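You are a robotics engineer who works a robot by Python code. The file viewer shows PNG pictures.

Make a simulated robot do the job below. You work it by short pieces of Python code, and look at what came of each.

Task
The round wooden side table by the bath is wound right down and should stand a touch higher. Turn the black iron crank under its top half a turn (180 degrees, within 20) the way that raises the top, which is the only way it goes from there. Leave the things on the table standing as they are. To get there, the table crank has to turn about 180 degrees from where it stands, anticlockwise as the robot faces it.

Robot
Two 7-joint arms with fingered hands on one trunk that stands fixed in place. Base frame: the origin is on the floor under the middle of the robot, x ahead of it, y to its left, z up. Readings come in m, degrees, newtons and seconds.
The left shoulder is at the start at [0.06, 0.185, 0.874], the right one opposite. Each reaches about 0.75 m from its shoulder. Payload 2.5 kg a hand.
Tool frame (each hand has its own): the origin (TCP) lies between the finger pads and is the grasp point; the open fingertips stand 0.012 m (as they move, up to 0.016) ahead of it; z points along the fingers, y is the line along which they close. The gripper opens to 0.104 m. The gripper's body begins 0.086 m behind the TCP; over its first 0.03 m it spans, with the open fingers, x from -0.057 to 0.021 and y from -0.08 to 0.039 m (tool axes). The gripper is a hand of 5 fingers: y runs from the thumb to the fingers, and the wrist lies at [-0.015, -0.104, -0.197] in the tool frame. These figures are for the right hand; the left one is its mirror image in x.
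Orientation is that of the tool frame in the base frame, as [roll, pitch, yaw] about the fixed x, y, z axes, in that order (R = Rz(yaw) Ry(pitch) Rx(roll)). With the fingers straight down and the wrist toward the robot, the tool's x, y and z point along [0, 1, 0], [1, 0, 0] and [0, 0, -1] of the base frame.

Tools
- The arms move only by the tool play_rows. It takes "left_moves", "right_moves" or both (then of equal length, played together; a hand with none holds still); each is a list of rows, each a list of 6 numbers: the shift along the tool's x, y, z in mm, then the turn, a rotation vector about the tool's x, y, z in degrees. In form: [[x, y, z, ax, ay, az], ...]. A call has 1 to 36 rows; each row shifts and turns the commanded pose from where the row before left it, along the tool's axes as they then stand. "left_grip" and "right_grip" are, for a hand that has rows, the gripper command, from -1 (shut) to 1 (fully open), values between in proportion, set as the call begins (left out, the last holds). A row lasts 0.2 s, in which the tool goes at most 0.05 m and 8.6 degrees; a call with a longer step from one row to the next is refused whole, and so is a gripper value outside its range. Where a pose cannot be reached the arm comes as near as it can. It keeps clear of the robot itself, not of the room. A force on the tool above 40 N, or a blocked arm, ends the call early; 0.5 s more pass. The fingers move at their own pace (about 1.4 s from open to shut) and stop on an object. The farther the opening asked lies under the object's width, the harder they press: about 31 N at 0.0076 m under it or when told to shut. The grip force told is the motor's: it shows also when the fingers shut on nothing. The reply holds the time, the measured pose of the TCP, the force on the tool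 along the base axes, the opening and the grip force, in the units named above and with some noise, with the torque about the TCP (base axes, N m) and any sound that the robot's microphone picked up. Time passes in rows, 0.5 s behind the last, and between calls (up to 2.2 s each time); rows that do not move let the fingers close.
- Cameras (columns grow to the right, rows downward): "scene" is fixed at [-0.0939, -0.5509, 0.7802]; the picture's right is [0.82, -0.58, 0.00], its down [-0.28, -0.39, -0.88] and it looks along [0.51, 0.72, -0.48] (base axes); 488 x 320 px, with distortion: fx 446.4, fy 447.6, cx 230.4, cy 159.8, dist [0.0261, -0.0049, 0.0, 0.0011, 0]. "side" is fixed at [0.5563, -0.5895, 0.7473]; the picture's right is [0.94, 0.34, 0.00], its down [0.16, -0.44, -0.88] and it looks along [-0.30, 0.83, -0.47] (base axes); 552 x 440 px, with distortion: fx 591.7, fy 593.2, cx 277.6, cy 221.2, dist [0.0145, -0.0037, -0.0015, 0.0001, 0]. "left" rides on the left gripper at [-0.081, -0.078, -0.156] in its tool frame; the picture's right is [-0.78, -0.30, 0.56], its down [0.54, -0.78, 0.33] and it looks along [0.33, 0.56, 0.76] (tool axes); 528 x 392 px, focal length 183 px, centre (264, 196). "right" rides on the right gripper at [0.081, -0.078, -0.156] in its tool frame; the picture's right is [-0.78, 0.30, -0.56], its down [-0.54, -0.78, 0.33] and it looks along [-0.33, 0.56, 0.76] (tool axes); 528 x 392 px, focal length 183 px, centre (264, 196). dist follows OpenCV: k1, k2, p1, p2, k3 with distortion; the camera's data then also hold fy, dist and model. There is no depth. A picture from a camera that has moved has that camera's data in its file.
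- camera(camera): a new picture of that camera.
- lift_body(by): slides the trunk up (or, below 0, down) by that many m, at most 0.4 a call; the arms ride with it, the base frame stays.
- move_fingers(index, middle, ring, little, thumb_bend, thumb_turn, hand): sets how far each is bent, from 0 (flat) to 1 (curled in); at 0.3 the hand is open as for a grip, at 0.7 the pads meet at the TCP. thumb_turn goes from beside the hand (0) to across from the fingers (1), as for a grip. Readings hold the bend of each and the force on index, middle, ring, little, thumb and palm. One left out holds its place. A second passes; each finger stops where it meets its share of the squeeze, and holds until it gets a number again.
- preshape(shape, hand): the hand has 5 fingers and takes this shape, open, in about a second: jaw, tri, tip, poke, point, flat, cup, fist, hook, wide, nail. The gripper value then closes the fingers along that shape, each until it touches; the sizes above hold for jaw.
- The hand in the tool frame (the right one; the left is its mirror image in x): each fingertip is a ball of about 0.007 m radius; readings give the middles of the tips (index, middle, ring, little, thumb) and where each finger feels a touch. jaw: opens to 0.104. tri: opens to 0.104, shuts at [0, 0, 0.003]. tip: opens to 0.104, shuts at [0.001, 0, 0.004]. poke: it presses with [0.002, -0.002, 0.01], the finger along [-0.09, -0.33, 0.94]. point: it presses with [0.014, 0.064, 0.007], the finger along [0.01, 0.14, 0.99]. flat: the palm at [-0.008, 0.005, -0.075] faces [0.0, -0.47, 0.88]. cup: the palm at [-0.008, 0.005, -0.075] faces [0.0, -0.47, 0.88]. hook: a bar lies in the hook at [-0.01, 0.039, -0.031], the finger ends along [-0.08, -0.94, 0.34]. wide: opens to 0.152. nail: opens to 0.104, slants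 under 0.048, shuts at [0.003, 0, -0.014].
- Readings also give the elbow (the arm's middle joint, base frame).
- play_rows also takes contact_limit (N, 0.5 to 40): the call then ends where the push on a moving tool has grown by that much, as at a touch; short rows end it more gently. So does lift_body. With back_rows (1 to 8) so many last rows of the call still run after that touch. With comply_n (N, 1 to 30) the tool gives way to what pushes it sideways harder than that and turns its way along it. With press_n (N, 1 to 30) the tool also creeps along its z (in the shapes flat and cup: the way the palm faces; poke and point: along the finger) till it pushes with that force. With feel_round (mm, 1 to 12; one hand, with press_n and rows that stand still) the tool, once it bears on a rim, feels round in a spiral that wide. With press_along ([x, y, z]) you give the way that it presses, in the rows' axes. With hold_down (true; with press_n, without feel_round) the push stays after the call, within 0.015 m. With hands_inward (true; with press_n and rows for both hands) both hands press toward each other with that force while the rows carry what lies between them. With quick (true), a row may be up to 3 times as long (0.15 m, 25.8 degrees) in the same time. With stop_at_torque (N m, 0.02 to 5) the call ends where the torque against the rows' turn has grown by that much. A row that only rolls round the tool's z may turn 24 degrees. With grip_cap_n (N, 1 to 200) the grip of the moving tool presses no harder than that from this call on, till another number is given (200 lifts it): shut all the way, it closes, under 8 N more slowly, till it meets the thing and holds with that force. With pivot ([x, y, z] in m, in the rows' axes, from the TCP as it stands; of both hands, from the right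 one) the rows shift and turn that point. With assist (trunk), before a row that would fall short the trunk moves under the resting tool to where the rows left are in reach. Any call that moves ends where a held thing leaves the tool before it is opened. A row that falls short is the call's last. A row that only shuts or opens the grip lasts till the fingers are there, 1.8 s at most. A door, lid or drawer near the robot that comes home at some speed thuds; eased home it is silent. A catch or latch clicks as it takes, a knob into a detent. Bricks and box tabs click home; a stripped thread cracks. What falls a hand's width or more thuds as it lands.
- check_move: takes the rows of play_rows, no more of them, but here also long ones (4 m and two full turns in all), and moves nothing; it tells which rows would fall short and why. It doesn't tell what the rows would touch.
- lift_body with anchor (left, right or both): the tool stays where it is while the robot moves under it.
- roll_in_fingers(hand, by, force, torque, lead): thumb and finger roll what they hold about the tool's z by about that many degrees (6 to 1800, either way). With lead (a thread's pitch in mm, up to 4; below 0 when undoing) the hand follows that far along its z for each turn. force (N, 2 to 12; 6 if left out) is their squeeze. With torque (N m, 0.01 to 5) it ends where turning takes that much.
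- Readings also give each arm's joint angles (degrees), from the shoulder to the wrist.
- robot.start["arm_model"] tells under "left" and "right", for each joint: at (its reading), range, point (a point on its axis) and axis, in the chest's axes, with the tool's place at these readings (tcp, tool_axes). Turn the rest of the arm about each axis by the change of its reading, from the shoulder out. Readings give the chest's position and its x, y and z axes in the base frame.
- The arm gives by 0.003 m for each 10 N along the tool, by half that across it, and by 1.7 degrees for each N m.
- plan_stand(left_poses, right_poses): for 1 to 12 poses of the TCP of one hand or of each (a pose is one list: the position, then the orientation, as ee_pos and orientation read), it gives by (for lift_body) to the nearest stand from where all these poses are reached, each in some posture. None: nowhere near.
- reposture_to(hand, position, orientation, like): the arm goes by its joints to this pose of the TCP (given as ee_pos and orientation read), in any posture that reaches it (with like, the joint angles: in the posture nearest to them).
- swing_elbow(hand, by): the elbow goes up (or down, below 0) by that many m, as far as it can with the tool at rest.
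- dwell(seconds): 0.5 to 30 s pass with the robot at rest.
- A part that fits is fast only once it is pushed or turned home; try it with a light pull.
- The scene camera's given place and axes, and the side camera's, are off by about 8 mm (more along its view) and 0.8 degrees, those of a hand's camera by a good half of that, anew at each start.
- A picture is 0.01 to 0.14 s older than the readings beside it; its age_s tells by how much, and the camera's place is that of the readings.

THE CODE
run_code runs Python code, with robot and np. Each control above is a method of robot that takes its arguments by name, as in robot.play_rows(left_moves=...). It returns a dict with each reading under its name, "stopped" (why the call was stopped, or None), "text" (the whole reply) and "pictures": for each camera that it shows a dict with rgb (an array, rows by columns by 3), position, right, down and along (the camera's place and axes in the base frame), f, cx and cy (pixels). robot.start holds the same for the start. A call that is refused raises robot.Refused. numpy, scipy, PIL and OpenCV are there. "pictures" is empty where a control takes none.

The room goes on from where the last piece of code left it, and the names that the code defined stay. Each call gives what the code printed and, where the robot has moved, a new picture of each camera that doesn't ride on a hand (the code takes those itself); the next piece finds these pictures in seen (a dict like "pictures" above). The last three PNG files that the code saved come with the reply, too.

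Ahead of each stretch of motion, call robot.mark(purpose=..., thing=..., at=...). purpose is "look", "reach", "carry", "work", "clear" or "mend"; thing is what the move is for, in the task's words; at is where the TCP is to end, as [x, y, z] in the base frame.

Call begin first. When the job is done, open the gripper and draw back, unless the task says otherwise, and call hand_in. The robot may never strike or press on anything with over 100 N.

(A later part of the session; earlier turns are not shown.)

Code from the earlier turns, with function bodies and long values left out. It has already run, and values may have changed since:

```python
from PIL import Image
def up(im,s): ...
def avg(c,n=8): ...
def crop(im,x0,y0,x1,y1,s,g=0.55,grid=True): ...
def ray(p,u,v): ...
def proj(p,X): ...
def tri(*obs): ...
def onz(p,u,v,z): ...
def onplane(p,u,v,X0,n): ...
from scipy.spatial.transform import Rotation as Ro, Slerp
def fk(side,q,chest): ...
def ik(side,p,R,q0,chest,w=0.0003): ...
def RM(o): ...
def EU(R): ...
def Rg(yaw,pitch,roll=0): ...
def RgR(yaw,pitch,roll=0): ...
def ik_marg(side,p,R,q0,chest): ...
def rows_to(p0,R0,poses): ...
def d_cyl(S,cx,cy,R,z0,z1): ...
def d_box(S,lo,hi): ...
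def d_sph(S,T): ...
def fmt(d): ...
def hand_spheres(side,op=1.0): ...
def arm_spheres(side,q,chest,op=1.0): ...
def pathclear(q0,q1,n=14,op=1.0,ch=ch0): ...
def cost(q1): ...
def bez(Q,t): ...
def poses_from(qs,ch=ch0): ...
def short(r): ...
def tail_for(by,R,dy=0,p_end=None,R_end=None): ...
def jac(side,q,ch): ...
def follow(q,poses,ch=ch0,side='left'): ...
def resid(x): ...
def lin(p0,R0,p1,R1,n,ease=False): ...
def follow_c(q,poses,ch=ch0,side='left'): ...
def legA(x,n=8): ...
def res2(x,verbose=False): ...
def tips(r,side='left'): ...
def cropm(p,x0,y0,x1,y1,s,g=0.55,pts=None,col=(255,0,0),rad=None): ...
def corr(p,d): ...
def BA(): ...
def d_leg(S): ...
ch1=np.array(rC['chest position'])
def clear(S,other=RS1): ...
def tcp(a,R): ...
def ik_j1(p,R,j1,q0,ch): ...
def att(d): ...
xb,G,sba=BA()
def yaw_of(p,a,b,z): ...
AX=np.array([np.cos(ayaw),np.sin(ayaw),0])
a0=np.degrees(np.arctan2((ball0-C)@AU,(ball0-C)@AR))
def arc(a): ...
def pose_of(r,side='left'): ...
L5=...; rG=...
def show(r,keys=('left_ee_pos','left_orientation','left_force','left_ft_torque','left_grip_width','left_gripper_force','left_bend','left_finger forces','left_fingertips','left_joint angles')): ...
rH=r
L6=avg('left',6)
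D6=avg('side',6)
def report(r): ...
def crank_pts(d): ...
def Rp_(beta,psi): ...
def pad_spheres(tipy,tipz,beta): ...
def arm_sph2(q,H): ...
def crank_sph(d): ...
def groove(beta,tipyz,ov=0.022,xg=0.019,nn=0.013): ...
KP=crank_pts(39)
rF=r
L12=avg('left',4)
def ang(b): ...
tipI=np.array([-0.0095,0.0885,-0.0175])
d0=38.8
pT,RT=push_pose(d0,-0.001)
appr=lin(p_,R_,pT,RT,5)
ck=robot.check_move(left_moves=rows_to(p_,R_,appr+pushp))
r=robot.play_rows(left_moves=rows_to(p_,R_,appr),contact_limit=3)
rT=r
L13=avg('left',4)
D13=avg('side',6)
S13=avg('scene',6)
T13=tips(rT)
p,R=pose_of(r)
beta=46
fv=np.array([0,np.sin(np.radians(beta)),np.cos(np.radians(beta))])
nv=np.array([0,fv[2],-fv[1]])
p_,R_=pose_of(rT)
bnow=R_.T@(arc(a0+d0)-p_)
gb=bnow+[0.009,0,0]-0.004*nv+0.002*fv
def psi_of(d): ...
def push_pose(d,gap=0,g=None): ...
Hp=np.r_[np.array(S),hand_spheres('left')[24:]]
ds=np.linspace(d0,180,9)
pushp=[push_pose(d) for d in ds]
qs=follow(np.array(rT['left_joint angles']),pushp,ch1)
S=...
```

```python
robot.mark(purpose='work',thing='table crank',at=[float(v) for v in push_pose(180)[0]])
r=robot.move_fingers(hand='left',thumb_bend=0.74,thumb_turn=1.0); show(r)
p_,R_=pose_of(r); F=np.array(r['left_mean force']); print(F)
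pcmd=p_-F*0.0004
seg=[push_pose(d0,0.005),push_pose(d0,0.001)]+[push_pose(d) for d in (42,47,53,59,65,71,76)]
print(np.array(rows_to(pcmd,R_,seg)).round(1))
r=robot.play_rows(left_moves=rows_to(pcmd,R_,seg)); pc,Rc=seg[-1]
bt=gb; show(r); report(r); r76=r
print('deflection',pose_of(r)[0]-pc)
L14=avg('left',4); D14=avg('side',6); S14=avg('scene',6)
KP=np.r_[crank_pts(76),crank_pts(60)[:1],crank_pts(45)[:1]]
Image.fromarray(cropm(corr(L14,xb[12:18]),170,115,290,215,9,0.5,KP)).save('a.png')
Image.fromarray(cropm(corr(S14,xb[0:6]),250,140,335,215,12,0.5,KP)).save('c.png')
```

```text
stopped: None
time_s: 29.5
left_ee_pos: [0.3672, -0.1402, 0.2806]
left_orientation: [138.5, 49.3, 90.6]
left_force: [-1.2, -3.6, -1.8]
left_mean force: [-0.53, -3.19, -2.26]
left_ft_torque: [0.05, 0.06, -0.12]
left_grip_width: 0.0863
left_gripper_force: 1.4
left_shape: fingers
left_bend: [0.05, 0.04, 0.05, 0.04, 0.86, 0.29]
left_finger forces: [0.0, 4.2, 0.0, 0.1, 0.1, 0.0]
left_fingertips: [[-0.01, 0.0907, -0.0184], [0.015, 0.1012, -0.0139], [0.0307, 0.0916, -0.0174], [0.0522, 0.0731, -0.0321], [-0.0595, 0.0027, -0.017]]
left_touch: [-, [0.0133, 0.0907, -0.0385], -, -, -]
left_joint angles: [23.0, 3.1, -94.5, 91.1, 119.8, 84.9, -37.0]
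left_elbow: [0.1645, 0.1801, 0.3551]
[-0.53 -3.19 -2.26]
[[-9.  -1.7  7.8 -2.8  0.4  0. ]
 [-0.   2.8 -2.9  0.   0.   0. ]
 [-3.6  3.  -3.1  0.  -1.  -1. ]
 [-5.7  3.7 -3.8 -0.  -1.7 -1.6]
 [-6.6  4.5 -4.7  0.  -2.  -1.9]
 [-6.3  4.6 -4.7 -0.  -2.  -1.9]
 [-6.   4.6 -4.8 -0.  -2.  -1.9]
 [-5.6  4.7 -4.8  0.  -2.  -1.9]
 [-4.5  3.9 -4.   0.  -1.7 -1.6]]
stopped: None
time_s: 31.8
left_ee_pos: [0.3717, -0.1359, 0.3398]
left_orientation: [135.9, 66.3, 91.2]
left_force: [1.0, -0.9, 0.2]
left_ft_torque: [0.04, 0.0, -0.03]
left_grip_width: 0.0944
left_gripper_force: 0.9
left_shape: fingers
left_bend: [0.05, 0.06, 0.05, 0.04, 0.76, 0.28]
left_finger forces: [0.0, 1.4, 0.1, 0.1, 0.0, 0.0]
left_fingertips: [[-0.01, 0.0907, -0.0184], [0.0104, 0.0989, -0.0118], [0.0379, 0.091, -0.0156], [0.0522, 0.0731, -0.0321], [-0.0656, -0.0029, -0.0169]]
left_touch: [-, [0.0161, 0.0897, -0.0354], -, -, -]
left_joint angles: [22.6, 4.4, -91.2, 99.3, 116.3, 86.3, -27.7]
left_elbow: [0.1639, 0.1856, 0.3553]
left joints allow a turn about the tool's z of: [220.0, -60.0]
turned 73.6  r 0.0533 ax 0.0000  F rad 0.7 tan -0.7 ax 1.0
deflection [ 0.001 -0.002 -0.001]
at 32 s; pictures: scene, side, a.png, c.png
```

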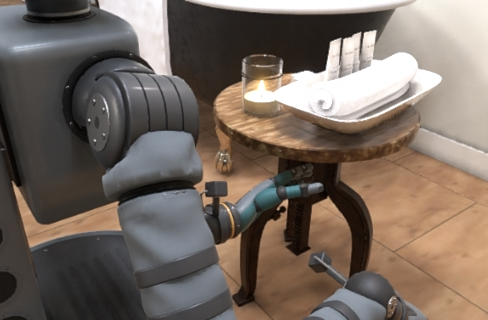

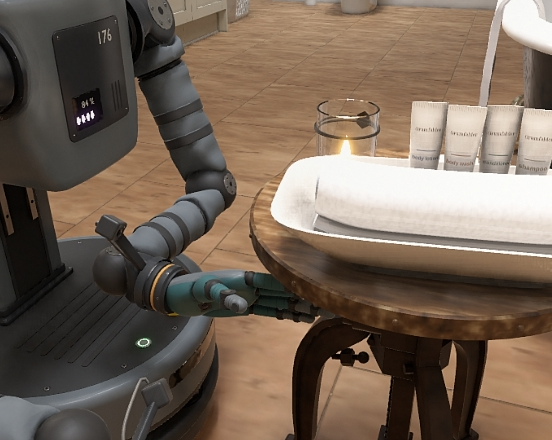

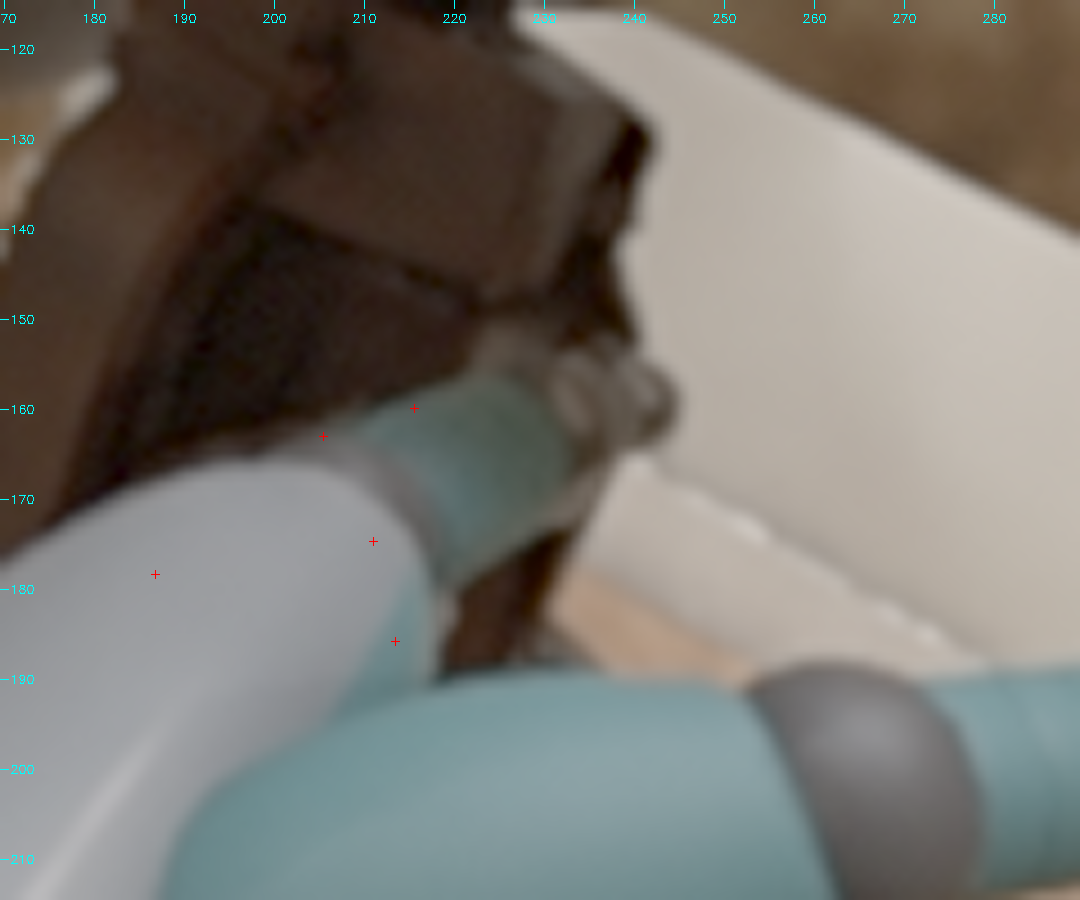

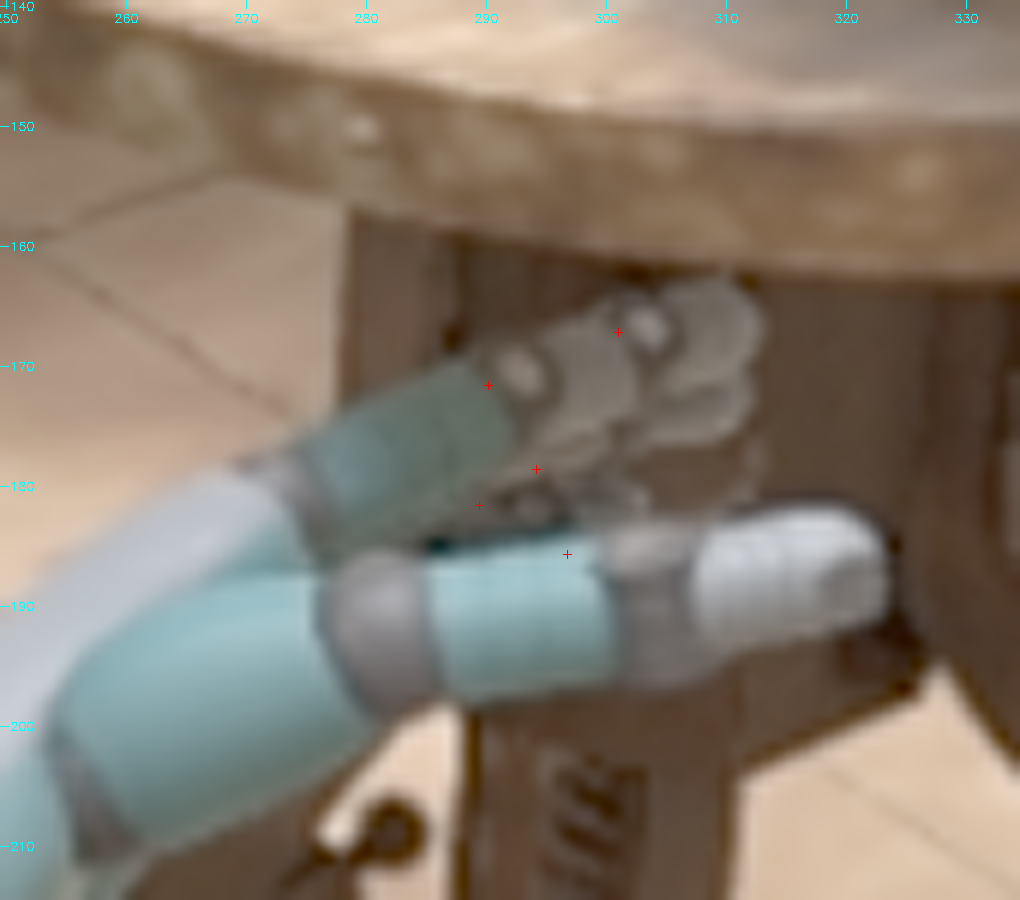

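```python
r=robot.move_fingers(hand='left',thumb_bend=0.69,thumb_turn=0.97); show(r); rTh=r
```

```text
stopped: None
time_s: 33.1
left_ee_pos: [0.3722, -0.1375, 0.3405]
left_orientation: [135.7, 65.9, 90.4]
left_force: [-0.7, -4.3, 0.3]
left_mean force: [0.12, -4.2, 0.65]
left_ft_torque: [0.06, -0.03, -0.14]
left_grip_width: 0.1018
left_gripper_force: 2.7
left_shape: fingers
left_bend: [0.05, 0.05, 0.06, 0.04, 0.75, 0.33]
left_finger forces: [0.1, 2.2, 3.3, 0.0, 0.0, 0.0]
left_fingertips: [[-0.01, 0.0907, -0.0184], [0.0132, 0.0994, -0.0126], [0.0301, 0.0913, -0.0166], [0.0522, 0.0731, -0.0321], [-0.0674, -0.0118, -0.0163]]
left_touch: [-, [0.0178, 0.0897, -0.0369], [0.0267, 0.0871, -0.0361], -, -]
left_joint angles: [22.8, 4.5, -91.4, 99.4, 116.4, 86.0, -28.1]
left_elbow: [0.1642, 0.1856, 0.3547]
at 33 s; pictures: scene, side
```

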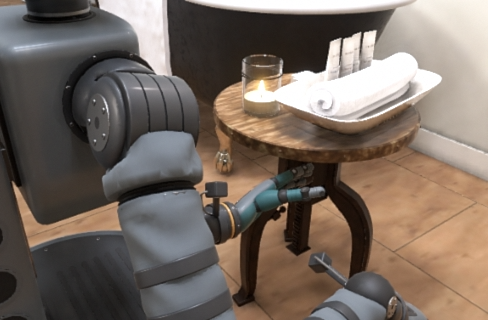

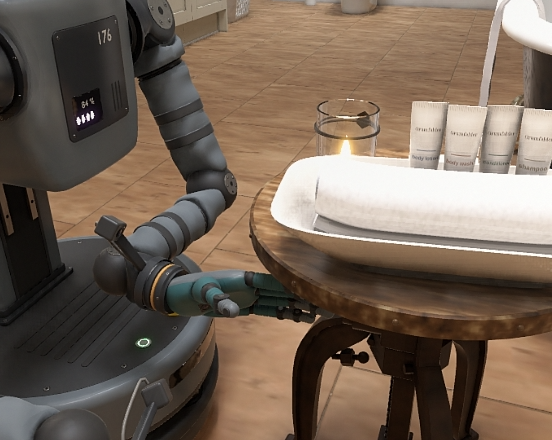

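```python
r=robot.move_fingers(hand='left',thumb_bend=0.7,thumb_turn=0.62); show(r); rTh=r
```

```text
stopped: None
time_s: 34.4
left_ee_pos: [0.3719, -0.1348, 0.3404]
left_orientation: [135.4, 65.8, 90.6]
left_force: [0.9, -3.0, 1.3]
left_mean force: [-0.51, -1.89, 0.39]
left_ft_torque: [0.11, -0.04, -0.1]
left_grip_width: 0.0997
left_gripper_force: 1.8
left_shape: fingers
left_bend: [0.05, 0.07, 0.08, 0.04, 0.33, 0.36]
left_finger forces: [0.0, 3.7, 0.1, 0.1, 0.0, 0.0]
left_fingertips: [[-0.01, 0.0907, -0.0184], [0.0172, 0.0964, -0.0098], [0.0289, 0.0889, -0.0153], [0.0522, 0.0731, -0.0321], [-0.0632, -0.0101, -0.0128]]
left_touch: [-, [0.021, 0.0862, -0.0307], -, -, -]
left_joint angles: [22.8, 4.5, -91.4, 99.5, 116.3, 86.3, -28.2]
left_elbow: [0.1657, 0.185, 0.3579]
at 34 s; pictures: scene, side
```

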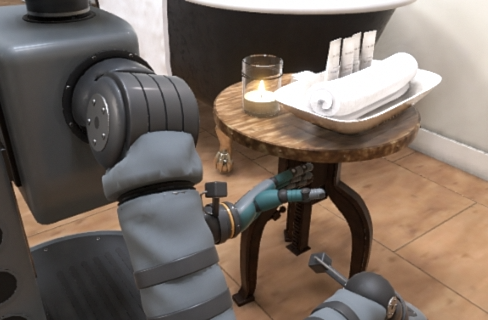

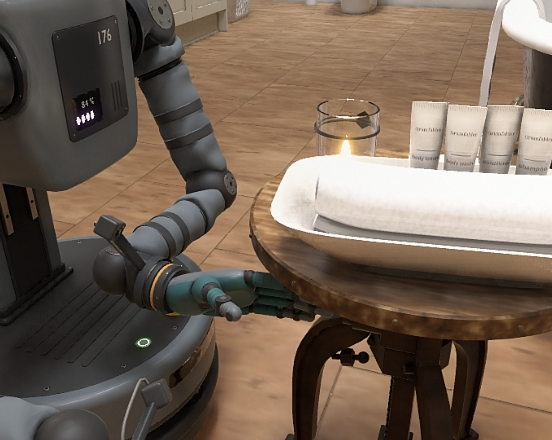

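```python
robot.mark(purpose='mend',thing='table crank',at=[float(v) for v in pose_of(rTh)[0]])
r=robot.preshape(shape='jaw',hand='left'); show(r); rJ=r
L15=avg('left',4); S15=avg('scene',6)
KP=np.array([arc(a0+d) for d in (60,65,70,75)]); KP=np.r_[KP,KP+AX*0.028]
Image.fromarray(cropm(corr(L15,xb[12:18]),170,115,290,215,9,0.5,KP)).save('a.png')
Image.fromarray(cropm(corr(S15,xb[0:6]),260,145,335,215,13,0.5,KP)).save('c.png')
```

```text
stopped: None
time_s: 35.3
left_ee_pos: [0.3718, -0.1346, 0.3397]
left_orientation: [135.8, 66.2, 91.0]
left_force: [-0.4, 0.2, 0.5]
left_ft_torque: [0.01, -0.01, 0.0]
left_grip_width: 0.0974
left_gripper_force: 0.1
left_shape: jaw
left_bend: [0.31, 0.3, 0.3, 0.31, 0.13, 1.0]
left_finger forces: [0.0, 0.0, 0.0, 0.0, 0.0, 0.1]
left_fingertips: [[-0.0062, 0.0584, 0.0021], [0.0116, 0.0588, 0.0047], [0.0284, 0.0593, 0.0001], [0.0437, 0.0574, -0.0195], [-0.0015, -0.0606, 0.0012]]
left_joint angles: [22.6, 4.6, -91.3, 99.5, 116.2, 86.3, -27.8]
left_elbow: [0.164, 0.1868, 0.3536]
at 36 s; pictures: scene, side, a.png, c.png
```

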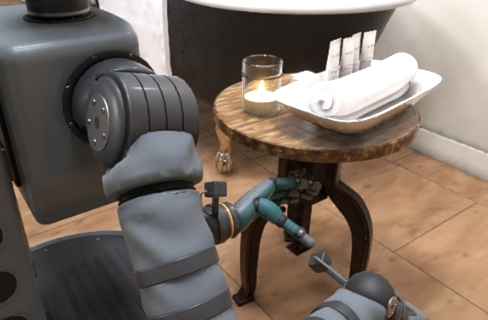

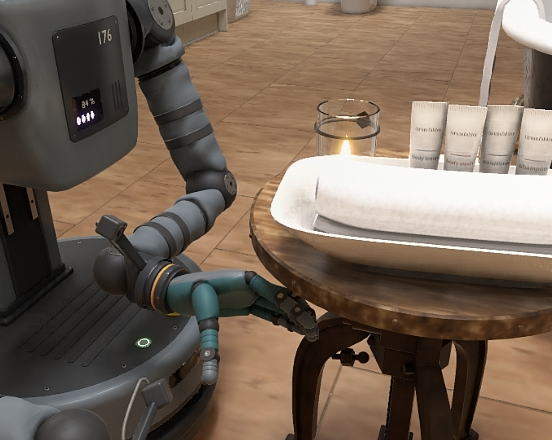

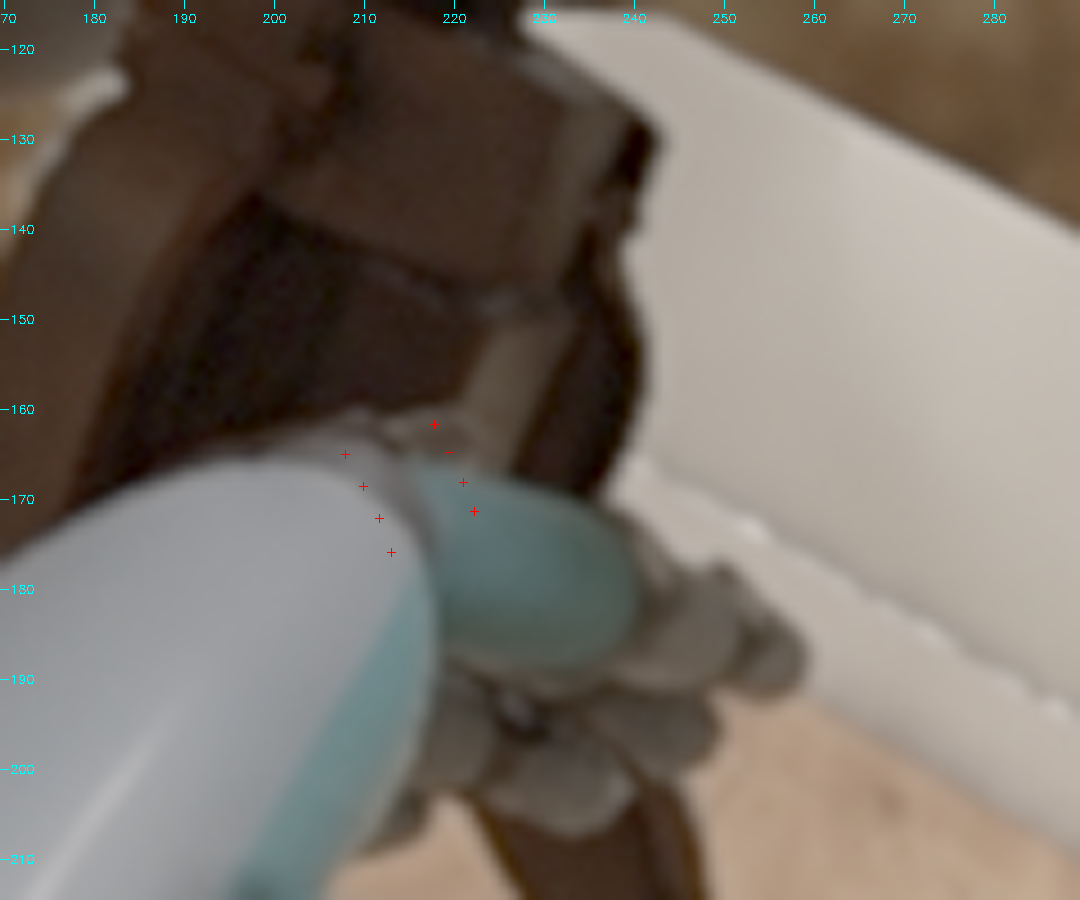

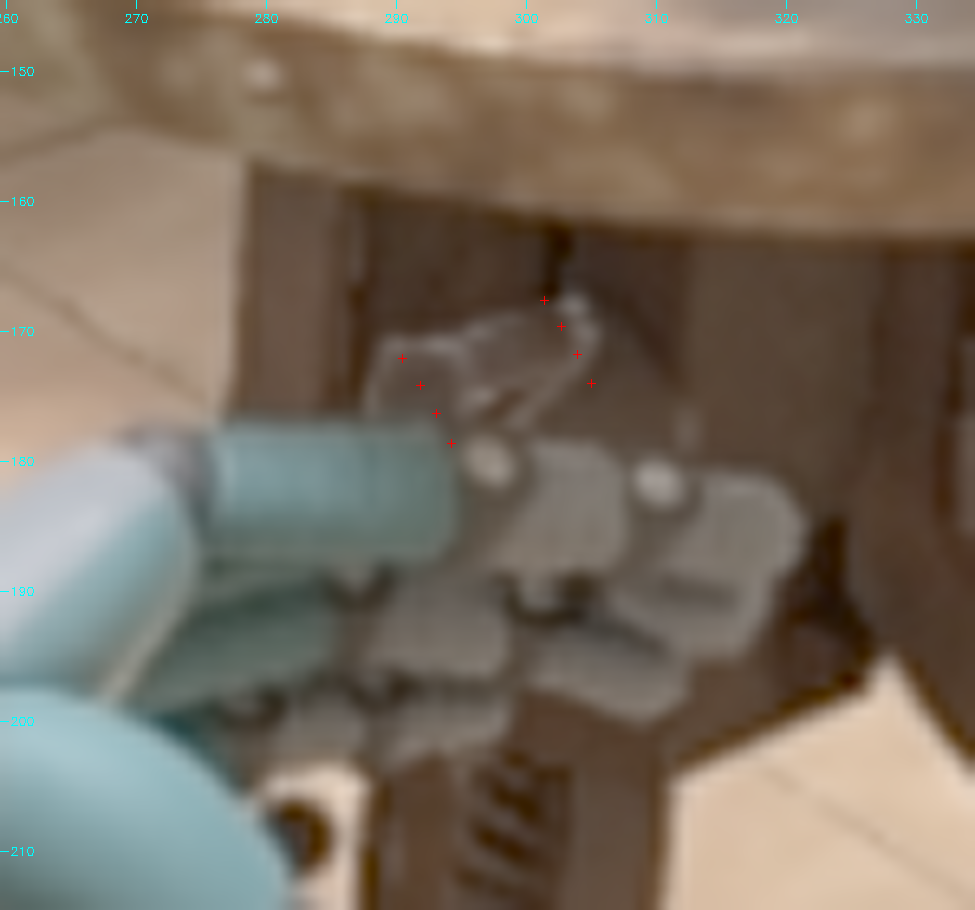

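```python
r=robot.move_fingers(hand='left',index=0.05,middle=0.05,ring=0.05,little=0.05,thumb_bend=0.7); show(r); rK=r
```

```text
stopped: None
time_s: 36.8
left_ee_pos: [0.3719, -0.1361, 0.3402]
left_orientation: [135.8, 66.2, 90.9]
left_force: [-0.1, -1.6, 0.0]
left_mean force: [-0.11, -0.42, 0.19]
left_ft_torque: [0.07, -0.02, -0.06]
left_grip_width: 0.0866
left_gripper_force: 1.4
left_shape: fingers
left_bend: [0.09, 0.06, 0.05, 0.06, 0.88, 1.0]
left_finger forces: [0.0, 2.0, 0.3, 0.0, 0.1, 0.1]
left_fingertips: [[-0.0096, 0.0871, -0.0147], [0.0101, 0.0981, -0.0122], [0.0322, 0.0914, -0.0175], [0.0513, 0.0726, -0.0305], [-0.0063, -0.012, 0.0039]]
left_touch: [-, [0.0156, 0.0891, -0.0352], -, -, -]
left_joint angles: [22.6, 4.5, -91.3, 99.5, 116.3, 86.2, -27.8]
left_elbow: [0.1644, 0.1886, 0.3545]
at 37 s; pictures: scene, side
```

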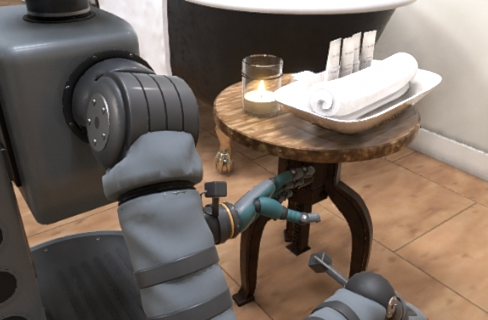

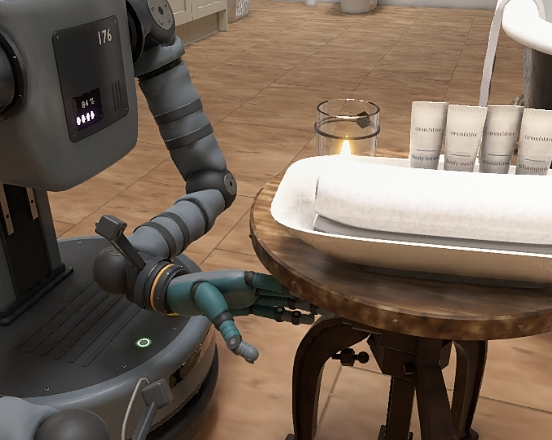

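```python
gb=np.array([0.021,0.0930,-0.0395])
def psi_of(d): return np.interp(d,[39,110,140,160,180],[-41,-8,9,21,33])
def push_pose(d,gap=0,g=None):
    R=Ro.from_euler('y',-np.interp(d,[80,130,180],[0,5,8]),degrees=True).as_matrix()@Rp_(beta,psi_of(d))
    return arc(a0+d)-R@(gb if g is None else g)-R@nv*gap,R
Hp[20,:3]=(-0.005,-0.008,0.003); Hp[21,:3]=(-0.005,-0.03,-0.012); Hp[22,:3]=(-0.005,-0.04,-0.045)
p_,R_=pose_of(rK); p_=(p_+pc)/2
dl=[76,80,84.5,89,93.5,98,102.5,107,111.5,116,120.5,125]
seg=[push_pose(d) for d in dl]; rest=[push_pose(d) for d in (140,155,170,183)]
qs=follow(np.array(rK['left_joint angles']),seg+rest,ch1)
for q,d in list(zip(qs,dl+[140,155,170,183]))[3::2]: S=arm_sph2(q,Hp); print(round(d),q.round(0),fmt(clear(S)))
print(np.array(rows_to(p_,R_,seg)).round(1)[:3])
robot.mark(purpose='work',thing='table crank',at=[float(v) for v in push_pose(180)[0]])
r=robot.play_rows(left_moves=rows_to(p_,R_,seg)); pc,Rc=seg[-1]
bt=gb; show(r); report(r); r125=r
print('deflection',pose_of(r)[0]-pc)
L16=avg('left',4); S16=avg('scene',6); D16=avg('side',4)
KP=np.array([arc(a0+d) for d in (95,105,115,125)]); KP=np.r_[KP,KP+AX*0.028]
Image.fromarray(cropm(corr(L16,xb[12:18]),150,100,320,250,6,0.5,KP)).save('a.png')
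Image.fromarray(cropm(corr(S16,xb[0:6]),230,135,335,215,10,0.5,KP)).save('c.png')
```

```text
89 [ 23.   8. -91. 104. 115.  85. -23.] top=0.025 base=0.080 estop=0.077 torso=0.034 leg=0.048 other=0.070
98 [ 23.  10. -91. 105. 113.  85. -19.] top=0.023 base=0.081 estop=0.078 torso=0.033 leg=0.040 other=0.080
107 [ 22.  11. -91. 106. 112.  85. -14.] top=0.022 base=0.082 estop=0.078 torso=0.034 leg=0.032 other=0.091
116 [ 22.  13. -91. 107. 110.  84.  -9.] top=0.021 base=0.084 estop=0.077 torso=0.035 leg=0.024 other=0.102
125 [ 22.  15. -91. 108. 108.  84.  -2.] top=0.022 base=0.085 estop=0.075 torso=0.035 leg=0.017 other=0.113
155 [ 21.  20. -91. 109. 101.  83.  20.] top=0.018 base=0.071 estop=0.059 torso=0.039 leg=0.010 other=0.150
183 [ 20.  23. -92. 105.  95.  84.  41.] top=0.021 base=0.046 estop=0.033 torso=0.049 leg=0.010 other=0.175
[[ 1.6  2.8 -3.4  0.1  0.  -0. ]
 [-3.4  3.1 -3.2 -0.  -1.3 -1.3]
 [-3.3  3.5 -3.5 -0.2 -1.8 -1.2]]
stopped: None
time_s: 39.7
left_ee_pos: [0.3677, -0.0848, 0.3824]
left_orientation: [39.8, 85.4, -5.3]
left_force: [-0.7, -0.8, -0.1]
left_ft_torque: [0.03, 0.02, -0.02]
left_grip_width: 0.0975
left_gripper_force: 0.0
left_shape: fingers
left_bend: [0.05, 0.05, 0.04, 0.04, 0.32, 1.0]
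left_finger forces: [0.1, 0.0, 0.0, 0.1, 0.1, 0.0]
left_fingertips: [[-0.0112, 0.0913, -0.0183], [0.011, 0.1003, -0.0128], [0.0307, 0.0934, -0.0189], [0.0509, 0.073, -0.0324], [-0.004, -0.0181, 0.0057]]
left_joint angles: [21.7, 15.4, -90.9, 108.6, 107.0, 83.7, -2.2]
left_elbow: [0.1594, 0.2355, 0.3598]
left joints allow a turn about the tool's z of: [360.0, -70.0]
turned 125.9  r 0.0533 ax -0.0008  F rad -0.3 tan -0.7 ax -0.7
deflection [-0.001  0.001 -0.001]
at 40 s; pictures: scene, side, a.png, c.png
```

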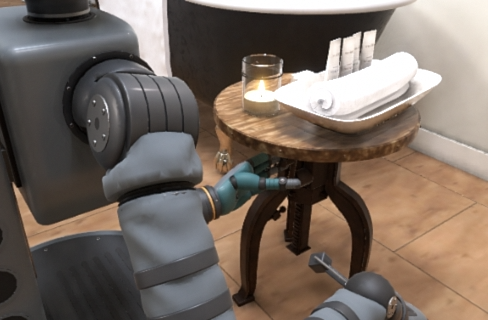

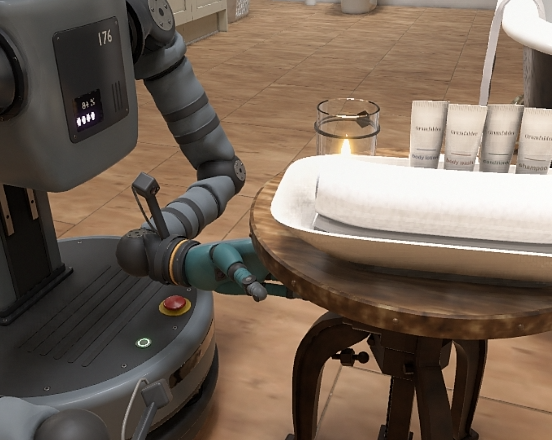

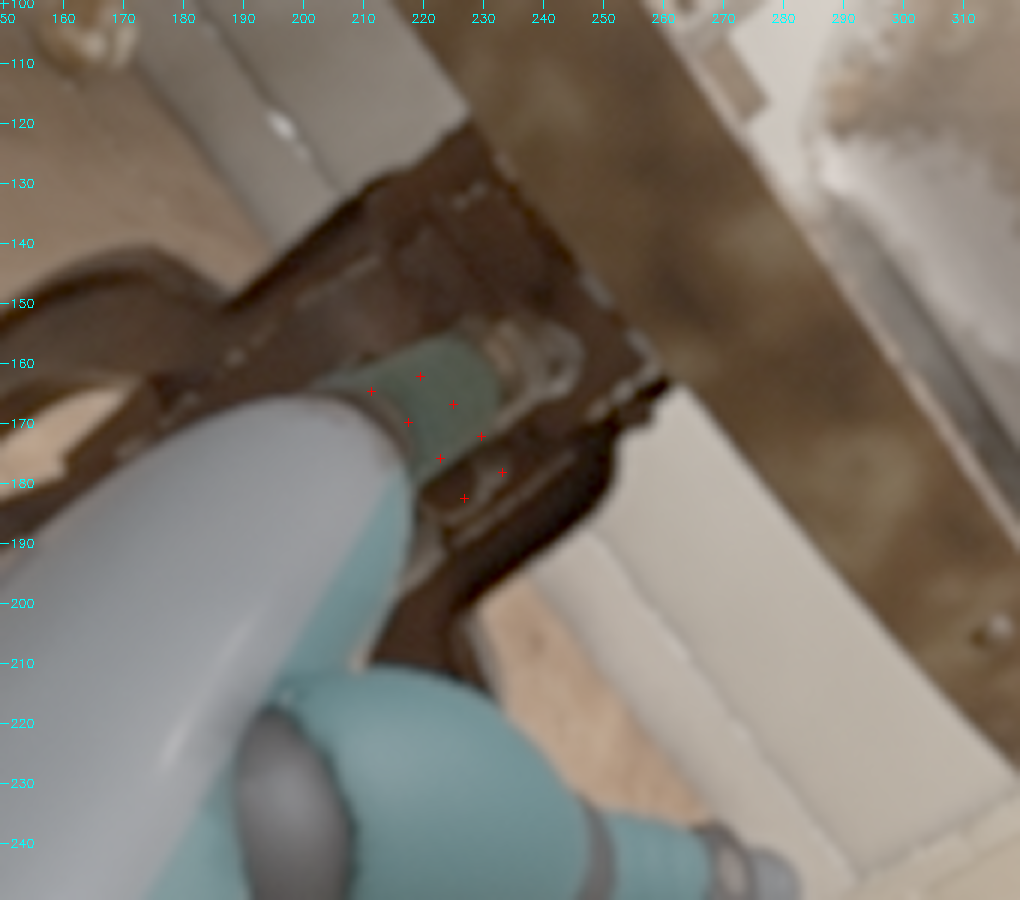

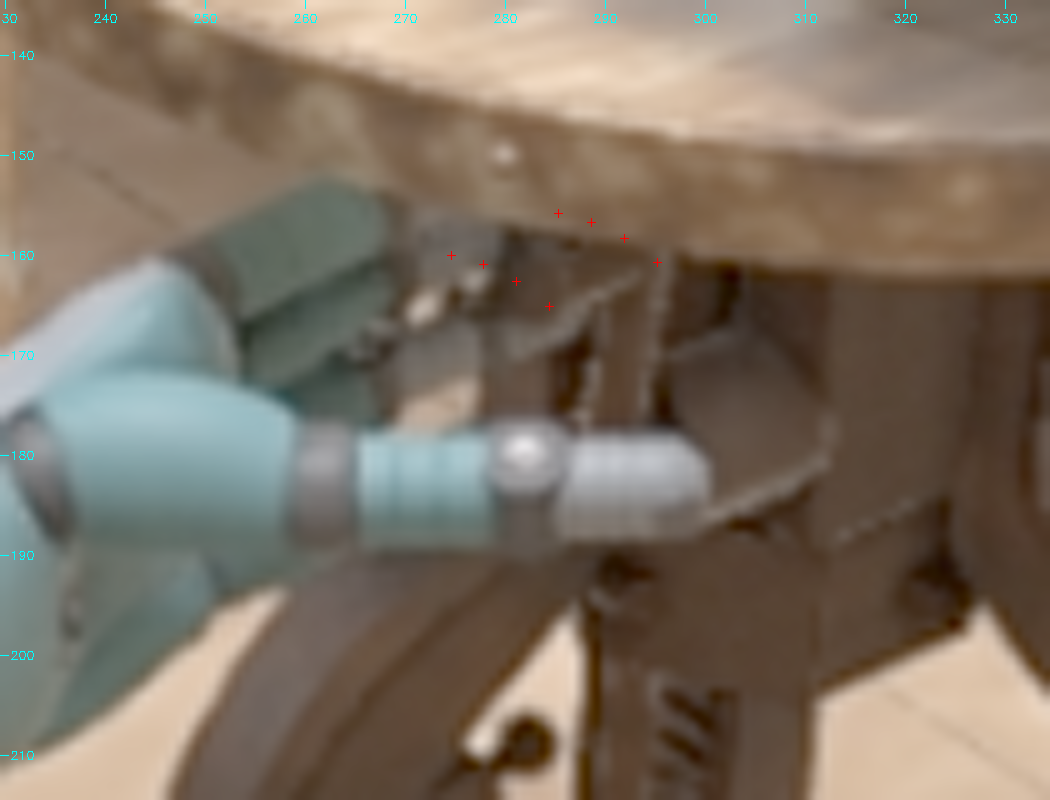

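```python
def in_tool(cam,uv,r,x):
    p,R=pose_of(r); return R.T@(onplane(cam,*uv,p+R[:,0]*x,R[:,0])-p)
Dk=corr(D6,xb[6:12]); Sk=corr(S16,xb[0:6])
print('0.71 PIP',in_tool(Dk,(310.5,316),rH,-0.016),'DIP',in_tool(Dk,(321,325.5),rH,-0.0145),'thumbIP',in_tool(Dk,(297.5,333),rH,-0.011))
print('0.52 PIP',in_tool(Dk,(313.5,315),rG,-0.016),'DIP',in_tool(Dk,(328.5,324.5),rG,-0.0145),'thumbIP',in_tool(Dk,(288.5,335.5),rG,-0.011))
print('0.30 PIP',in_tool(Sk,(297,180),rJ,-0.016),'DIP',in_tool(Sk,(310,182),rJ,-0.0145))
Lk=corr(L6,xb[12:18]); print('hand cam 0.71 PIP',in_tool(Lk,(246.8,186.5),rH,-0.016),'DIP',in_tool(Lk,(262,204),rH,-0.0145),'thumbIP',in_tool(Lk,(269,244),rH,-0.011))
Lk=corr(L5,xb[12:18]); print('hand cam 0.52 PIP',in_tool(Lk,(245,182.5),rG,-0.016))
KP=np.array([arc(a0+d) for d in (90,95,100,105)]); KP=np.r_[KP,KP+AX*0.028]
S16=avg('scene',12)
Image.fromarray(cropm(corr(S16,xb[0:6]),265,148,310,188,24,0.42,KP)).save('a.png')
Image.fromarray(crop(L16['rgb'],0,0,528,392,2,0.6,False)).save('b.png')
```

```text
0.71 PIP [-0.016  0.039 -0.039] DIP [-0.015  0.027 -0.015] thumbIP [-0.011 -0.022 -0.017]
0.52 PIP [-0.016  0.042 -0.036] DIP [-0.014  0.036 -0.01 ] thumbIP [-0.011 -0.045 -0.014]
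0.30 PIP [-0.016  0.045 -0.038] DIP [-0.015  0.051 -0.014]
hand cam 0.71 PIP [-0.016  0.035 -0.035] DIP [-0.015  0.023 -0.013] thumbIP [-0.011 -0.021 -0.02 ]
hand cam 0.52 PIP [-0.016  0.039 -0.035]
at 40 s; pictures: a.png, b.png
```

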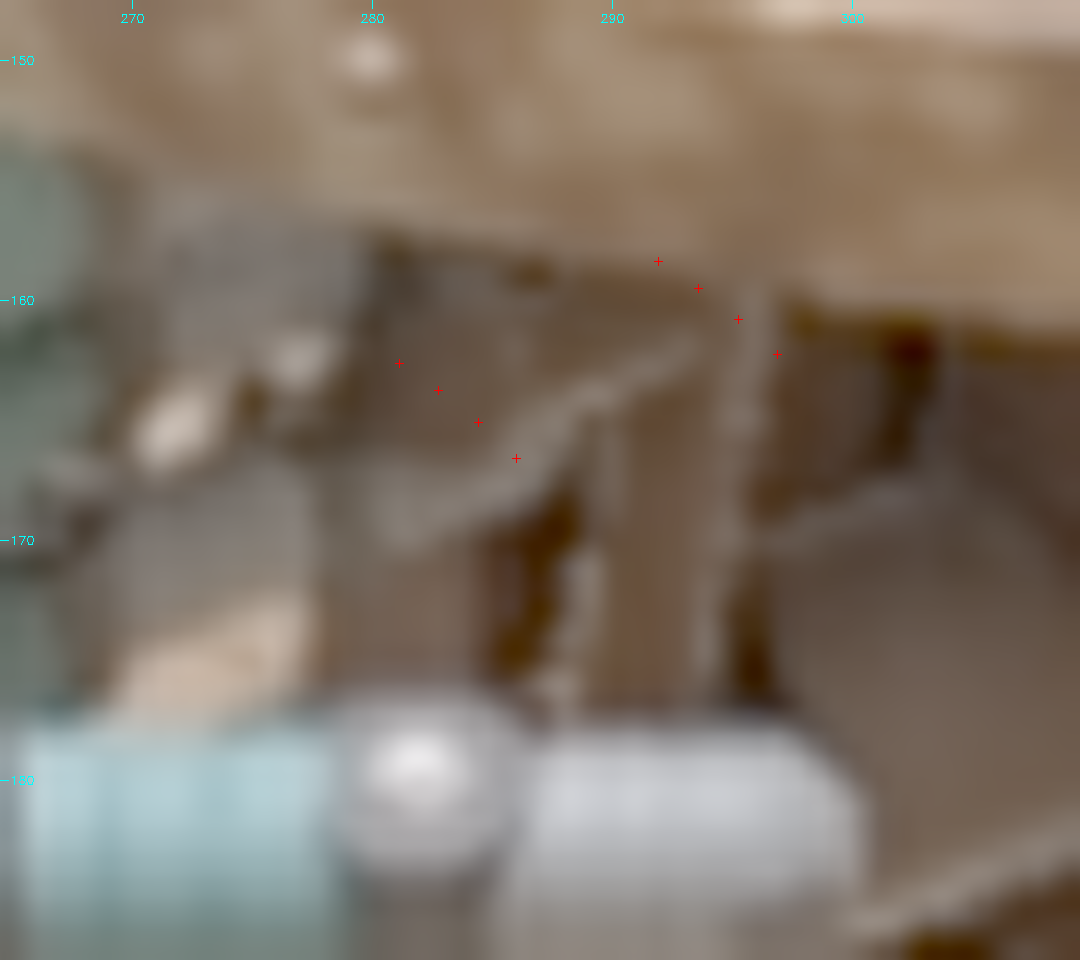

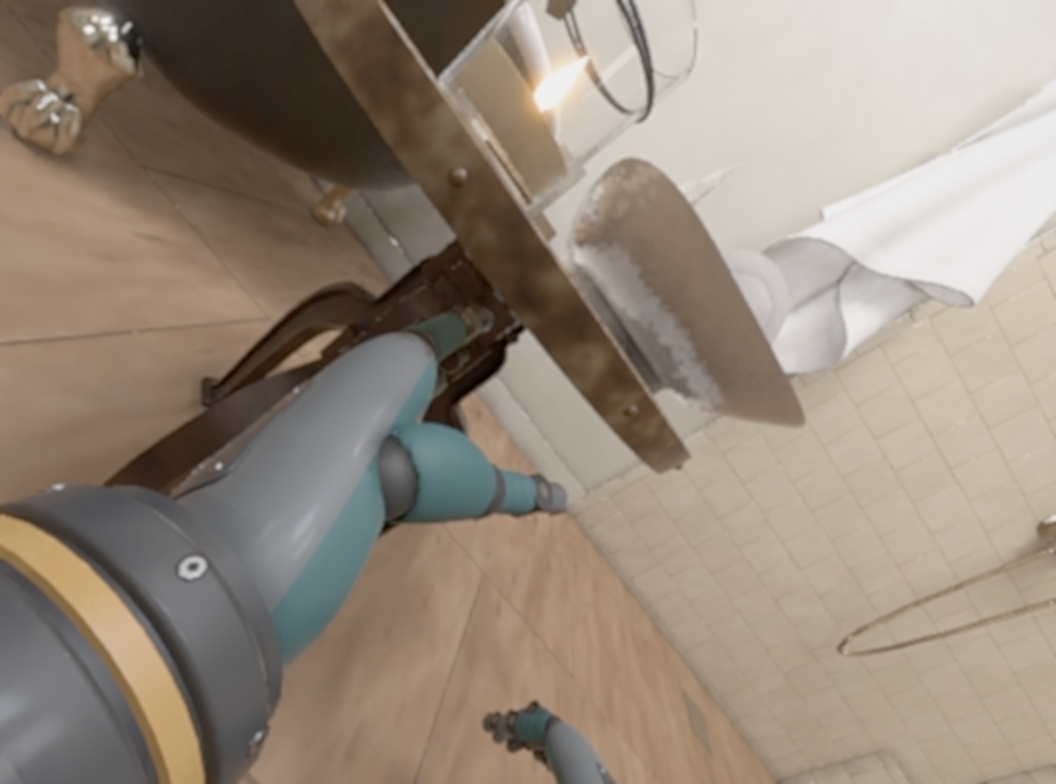

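```python
FB=[0.05,0.3,0.52,0.7]
FJ=np.array([[(0.057,-0.046),(0.074,-0.029),(0.091,-0.018)],[(0.045,-0.038),(0.051,-0.014),(0.058,0.003)],[(0.041,-0.036),(0.036,-0.01),(0.031,0.004)],[(0.037,-0.037),(0.025,-0.014),(0.007,0.004)]])
def jaw_spheres(b):
    J_=np.array([[np.interp(b,FB,FJ[:,j,k]) for k in (0,1)] for j in range(3)]); S=[]; fl=np.interp(b,[0.05,0.3],[1,0])
    for x,dj,dt in [(-0.007,(0,0),(0,0)),(0.0105,(0.002,0.004),(0.009*fl,0.001+0.004*fl)),(0.028,(0.001,-0.001),(0.001,-0.003+0.002*fl)),(0.044,(-0.007,-0.011),(0.003-0.02*fl,-0.016))]:
        m=np.array([0.028,-0.081])+np.array(dj)*0.6; a,b_,c=J_[0]+dj,J_[1]+dj,J_[2]+dt
        for p_i,r_ in [(m,0.012),((m+a)/2,0.0095),(a,0.01),((a+b_)/2,0.009),(b_,0.009),((b_+c)/2,0.008),(c,0.0075)]: S.append((x,*p_i,r_))
    S+=[(-0.002,-0.01,0.003,0.009),(-0.003,-0.024,-0.017,0.012),(-0.003,-0.038,-0.047,0.014),(-0.003,-0.04,-0.075,0.019),(0,-0.035,-0.1,0.02)]
    return np.r_[np.array(S),hand_spheres('left')[24:]]
beta=20; fv=np.array([0,np.sin(np.radians(beta)),np.cos(np.radians(beta))]); nv=np.array([0,fv[2],-fv[1]])
gb=np.array([0.002,0.038,-0.036])-0.005*fv+0.015*nv; print(gb)
d1=101
def psi_of(d): return np.interp(d,[101,180],[-6,50])
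def kn_pose(d,gap=0,back=0):
    R=Rp_(beta,psi_of(d)); return arc(a0+d)-R@gb-R@nv*gap-AX*back,R
p_,R_=pose_of(r125)
pW=p_-AX*0.044+np.array([0,0.004,0])
wd=[(p_+np.array([0,0.003,0])-AX*0.005,R_),(p_+np.array([0,0.004,0])-AX*0.018,R_),(p_+np.array([0,0.004,0])-AX*0.033,R_),(pW,R_)]
for p,R in wd: H=jaw_spheres(0.05); S=np.c_[H[:,:3]@R.T+p,H[:,3]]; print('wd',d_sph(S,crank_sph(d1)).min().round(3))
# swing: the knuckle point goes right first, then in
k0=pW+R_@gb; pE,RE=kn_pose(d1,0.008); k1=pE+RE@gb; print(k0,k1)
n=12; tt=np.arange(1,n+1)/n; ks=bez(np.array([k0,k0+[-0.003,-0.03,-0.003],k1+[-0.045,-0.018,0],k1]),tt)
rv=Ro.from_matrix(RE@R_.T).as_rotvec(); sw=[]
for k,t in zip(ks,tt):
    w=3*t*t-2*t**3; R=Ro.from_rotvec(rv*w).as_matrix()@R_; sw.append((k-R@gb,R))
dl=list(np.linspace(d1,183,6)); pushp=[kn_pose(d) for d in dl]
qs=follow(np.array(r125['left_joint angles']),wd+sw+pushp,ch1)
for i,q in enumerate(qs[4:4+n]):
    t=0.2*(i+1)
    print(q.round(0),fmt(clear(arm_sph2(q,jaw_spheres(min(0.7,0.05+0.3*t))))),'crank',[d_sph(arm_sph2(q,jaw_spheres(min(0.7,0.05+v*t))),crank_sph(d1)).min().round(3) for v in (0.2,0.3,0.5,1.0)])
for q,d in zip(qs[4+n:],dl): S=arm_sph2(q,jaw_spheres(0.7)); print(round(d),q.round(0),fmt(clear(S)),'hub',d_sph(S,crank_sph(d)[-1:]).min().round(3),'arm',d_sph(S,crank_sph(d)[4:-1]).min().round(3),'grip',d_sph(S,crank_sph(d)[:4]).min().round(3))
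print(robot.check_move(left_moves=rows_to(p_,R_,wd+sw+pushp))['text'].split('\n')[0]); print(np.array(rows_to(pW,R_,sw)).round(1))
```

```text
[ 0.002  0.05  -0.046]
wd -0.005
wd -0.001
wd 0.004
wd 0.012
[ 0.327 -0.014  0.38 ] [ 0.409 -0.022  0.366]
[ 17.  14. -95. 110. 101.  88.  -5.] top=0.029 base=0.075 estop=0.073 torso=0.022 leg=0.067 other=0.112 crank [np.float64(0.011), np.float64(0.013), np.float64(0.017), np.float64(0.031)]
[ 17.  12. -94. 108. 102.  89.  -5.] top=0.030 base=0.072 estop=0.072 torso=0.023 leg=0.076 other=0.106 crank [np.float64(0.014), np.float64(0.019), np.float64(0.032), np.float64(0.054)]
[ 16.   9. -93. 105. 102.  90.  -6.] top=0.032 base=0.070 estop=0.070 torso=0.024 leg=0.081 other=0.100 crank [np.float64(0.018), np.float64(0.027), np.float64(0.044), np.float64(0.061)]
[ 16.   6. -92. 102. 102.  92.  -7.] top=0.034 base=0.069 estop=0.067 torso=0.025 leg=0.081 other=0.096 crank [np.float64(0.021), np.float64(0.034), np.float64(0.05), np.float64(0.059)]
[ 16.   4. -90.  99. 103.  93.  -7.] top=0.036 base=0.069 estop=0.066 torso=0.027 leg=0.083 other=0.093 crank [np.float64(0.023), np.float64(0.038), np.float64(0.05), np.float64(0.054)]
[ 16.   1. -89.  96. 103.  94.  -8.] top=0.038 base=0.070 estop=0.066 torso=0.026 leg=0.084 other=0.090 crank [np.float64(0.026), np.float64(0.037), np.float64(0.046), np.float64(0.047)]
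[ 16.  -1. -87.  92. 103.  96.  -8.] top=0.039 base=0.071 estop=0.065 torso=0.026 leg=0.084 other=0.087 crank [np.float64(0.025), np.float64(0.034), np.float64(0.04), np.float64(0.04)]
[ 17.  -4. -85.  89. 104.  97.  -8.] top=0.040 base=0.073 estop=0.065 torso=0.027 leg=0.079 other=0.087 crank [np.float64(0.022), np.float64(0.028), np.float64(0.032), np.float64(0.032)]
[ 18.  -5. -83.  85. 105.  97.  -8.] top=0.041 base=0.076 estop=0.067 torso=0.025 leg=0.074 other=0.086 crank [np.float64(0.018), np.float64(0.022), np.float64(0.024), np.float64(0.024)]
[ 19.  -7. -81.  83. 105.  97.  -8.] top=0.041 base=0.078 estop=0.068 torso=0.024 leg=0.069 other=0.077 crank [np.float64(0.011), np.float64(0.015), np.float64(0.016), np.float64(0.016)]
[ 20.  -7. -80.  81. 106.  97.  -7.] top=0.041 base=0.080 estop=0.070 torso=0.024 leg=0.060 other=0.072 crank [np.float64(0.006), np.float64(0.01), np.float64(0.01), np.float64(0.01)]
[ 21.  -7. -78.  80. 107.  96.  -7.] top=0.041 base=0.080 estop=0.071 torso=0.026 leg=0.051 other=0.071 crank [np.float64(0.005), np.float64(0.008), np.float64(0.008), np.float64(0.008)]
101 [ 21.  -6. -78.  82. 107.  96.  -7.] top=0.040 base=0.081 estop=0.070 torso=0.029 leg=0.044 other=0.079 hub 0.022 arm 0.009 grip 0.0
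117 [ 19.  -3. -76.  89. 109.  95.  -1.] top=0.031 base=0.077 estop=0.074 torso=0.033 leg=0.034 other=0.094 hub 0.02 arm 0.009 grip 0.0
134 [ 18.  -0. -73.  95. 111.  94.   6.] top=0.021 base=0.074 estop=0.077 torso=0.031 leg=0.026 other=0.111 hub 0.017 arm 0.009 grip 0.0
150 [ 16.   2. -71. 101. 114.  92.  14.] top=0.016 base=0.070 estop=0.080 torso=0.030 leg=0.014 other=0.128 hub 0.014 arm 0.008 grip 0.0
167 [ 13.   5. -68. 105. 117.  89.  23.] top=0.016 base=0.068 estop=0.085 torso=0.029 leg=0.007 other=0.144 hub 0.011 arm 0.007 grip 0.0
183 [ 11.   8. -66. 108. 119.  85.  32.] top=0.021 base=0.066 estop=0.087 torso=0.027 leg=0.001 other=0.156 hub 0.007 arm 0.005 grip 0.0
every row is in reach
[[ 1.1 -4.4  5.3 -0.5  0.1  0.1]
 [ 1.8 -1.6  6.3 -1.4  0.4  0.2]
 [ 2.4  0.8  7.  -2.1  0.6  0.2]
 [ 2.7  2.8  7.7 -2.7  0.8  0.3]
 [ 3.   4.5  8.4 -3.   0.9  0.3]
 [ 3.1  5.9  8.9 -3.2  0.9  0.4]
 [ 3.   6.9  9.5 -3.2  0.9  0.4]
 [ 2.8  7.6  9.9 -3.   0.9  0.3]
 [ 2.5  8.  10.2 -2.7  0.8  0.3]
 [ 2.1  8.2 10.2 -2.1  0.6  0.2]
 [ 1.5  8.2 10.  -1.4  0.4  0.2]
 [ 0.8  8.   9.5 -0.5  0.1  0.1]]
at 40 s; pictures: scene, side
```

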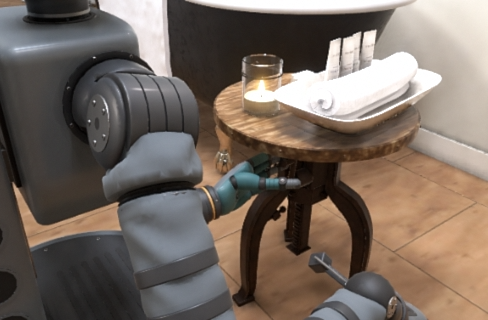

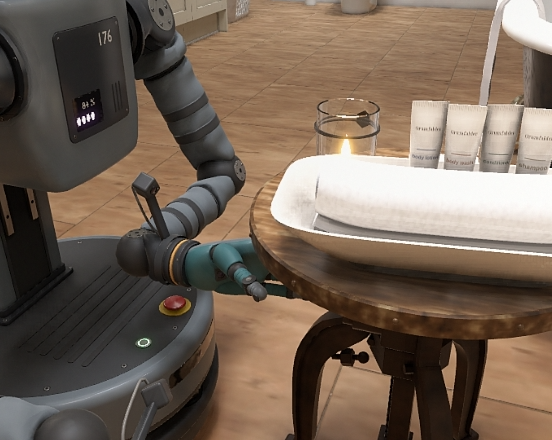

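```python
robot.mark(purpose='mend',thing='table crank',at=[float(v) for v in pE])
wd=[(p_+np.array([0,0.005,0])-AX*0.004,R_),(p_+np.array([0,0.007,0])-AX*0.017,R_),(p_+np.array([0,0.006,0])-AX*0.033,R_),(pW,R_)]
r=robot.play_rows(left_moves=rows_to(p_,R_,wd)); print(r['stopped'],r['left_ee_pos'],r['left_force'],r['left_finger forces']); rW=r
S17=avg('scene',8); L17=avg('left',3)
KP=np.array([arc(a0+d) for d in (90,95,100,105)]); KP=np.r_[KP,KP+AX*0.028]
Image.fromarray(cropm(corr(S17,xb[0:6]),255,148,310,193,20,0.42,KP)).save('a.png')
Image.fromarray(cropm(corr(L17,xb[12:18]),190,130,280,210,11,0.45,KP)).save('b.png')
```

```text
None [0.3251, -0.0824, 0.3824] [-0.6, -0.3, -0.3] [0.0, 0.0, 0.1, 0.0, 0.1, 0.1]
at 41 s; pictures: scene, side, a.png, b.png
```

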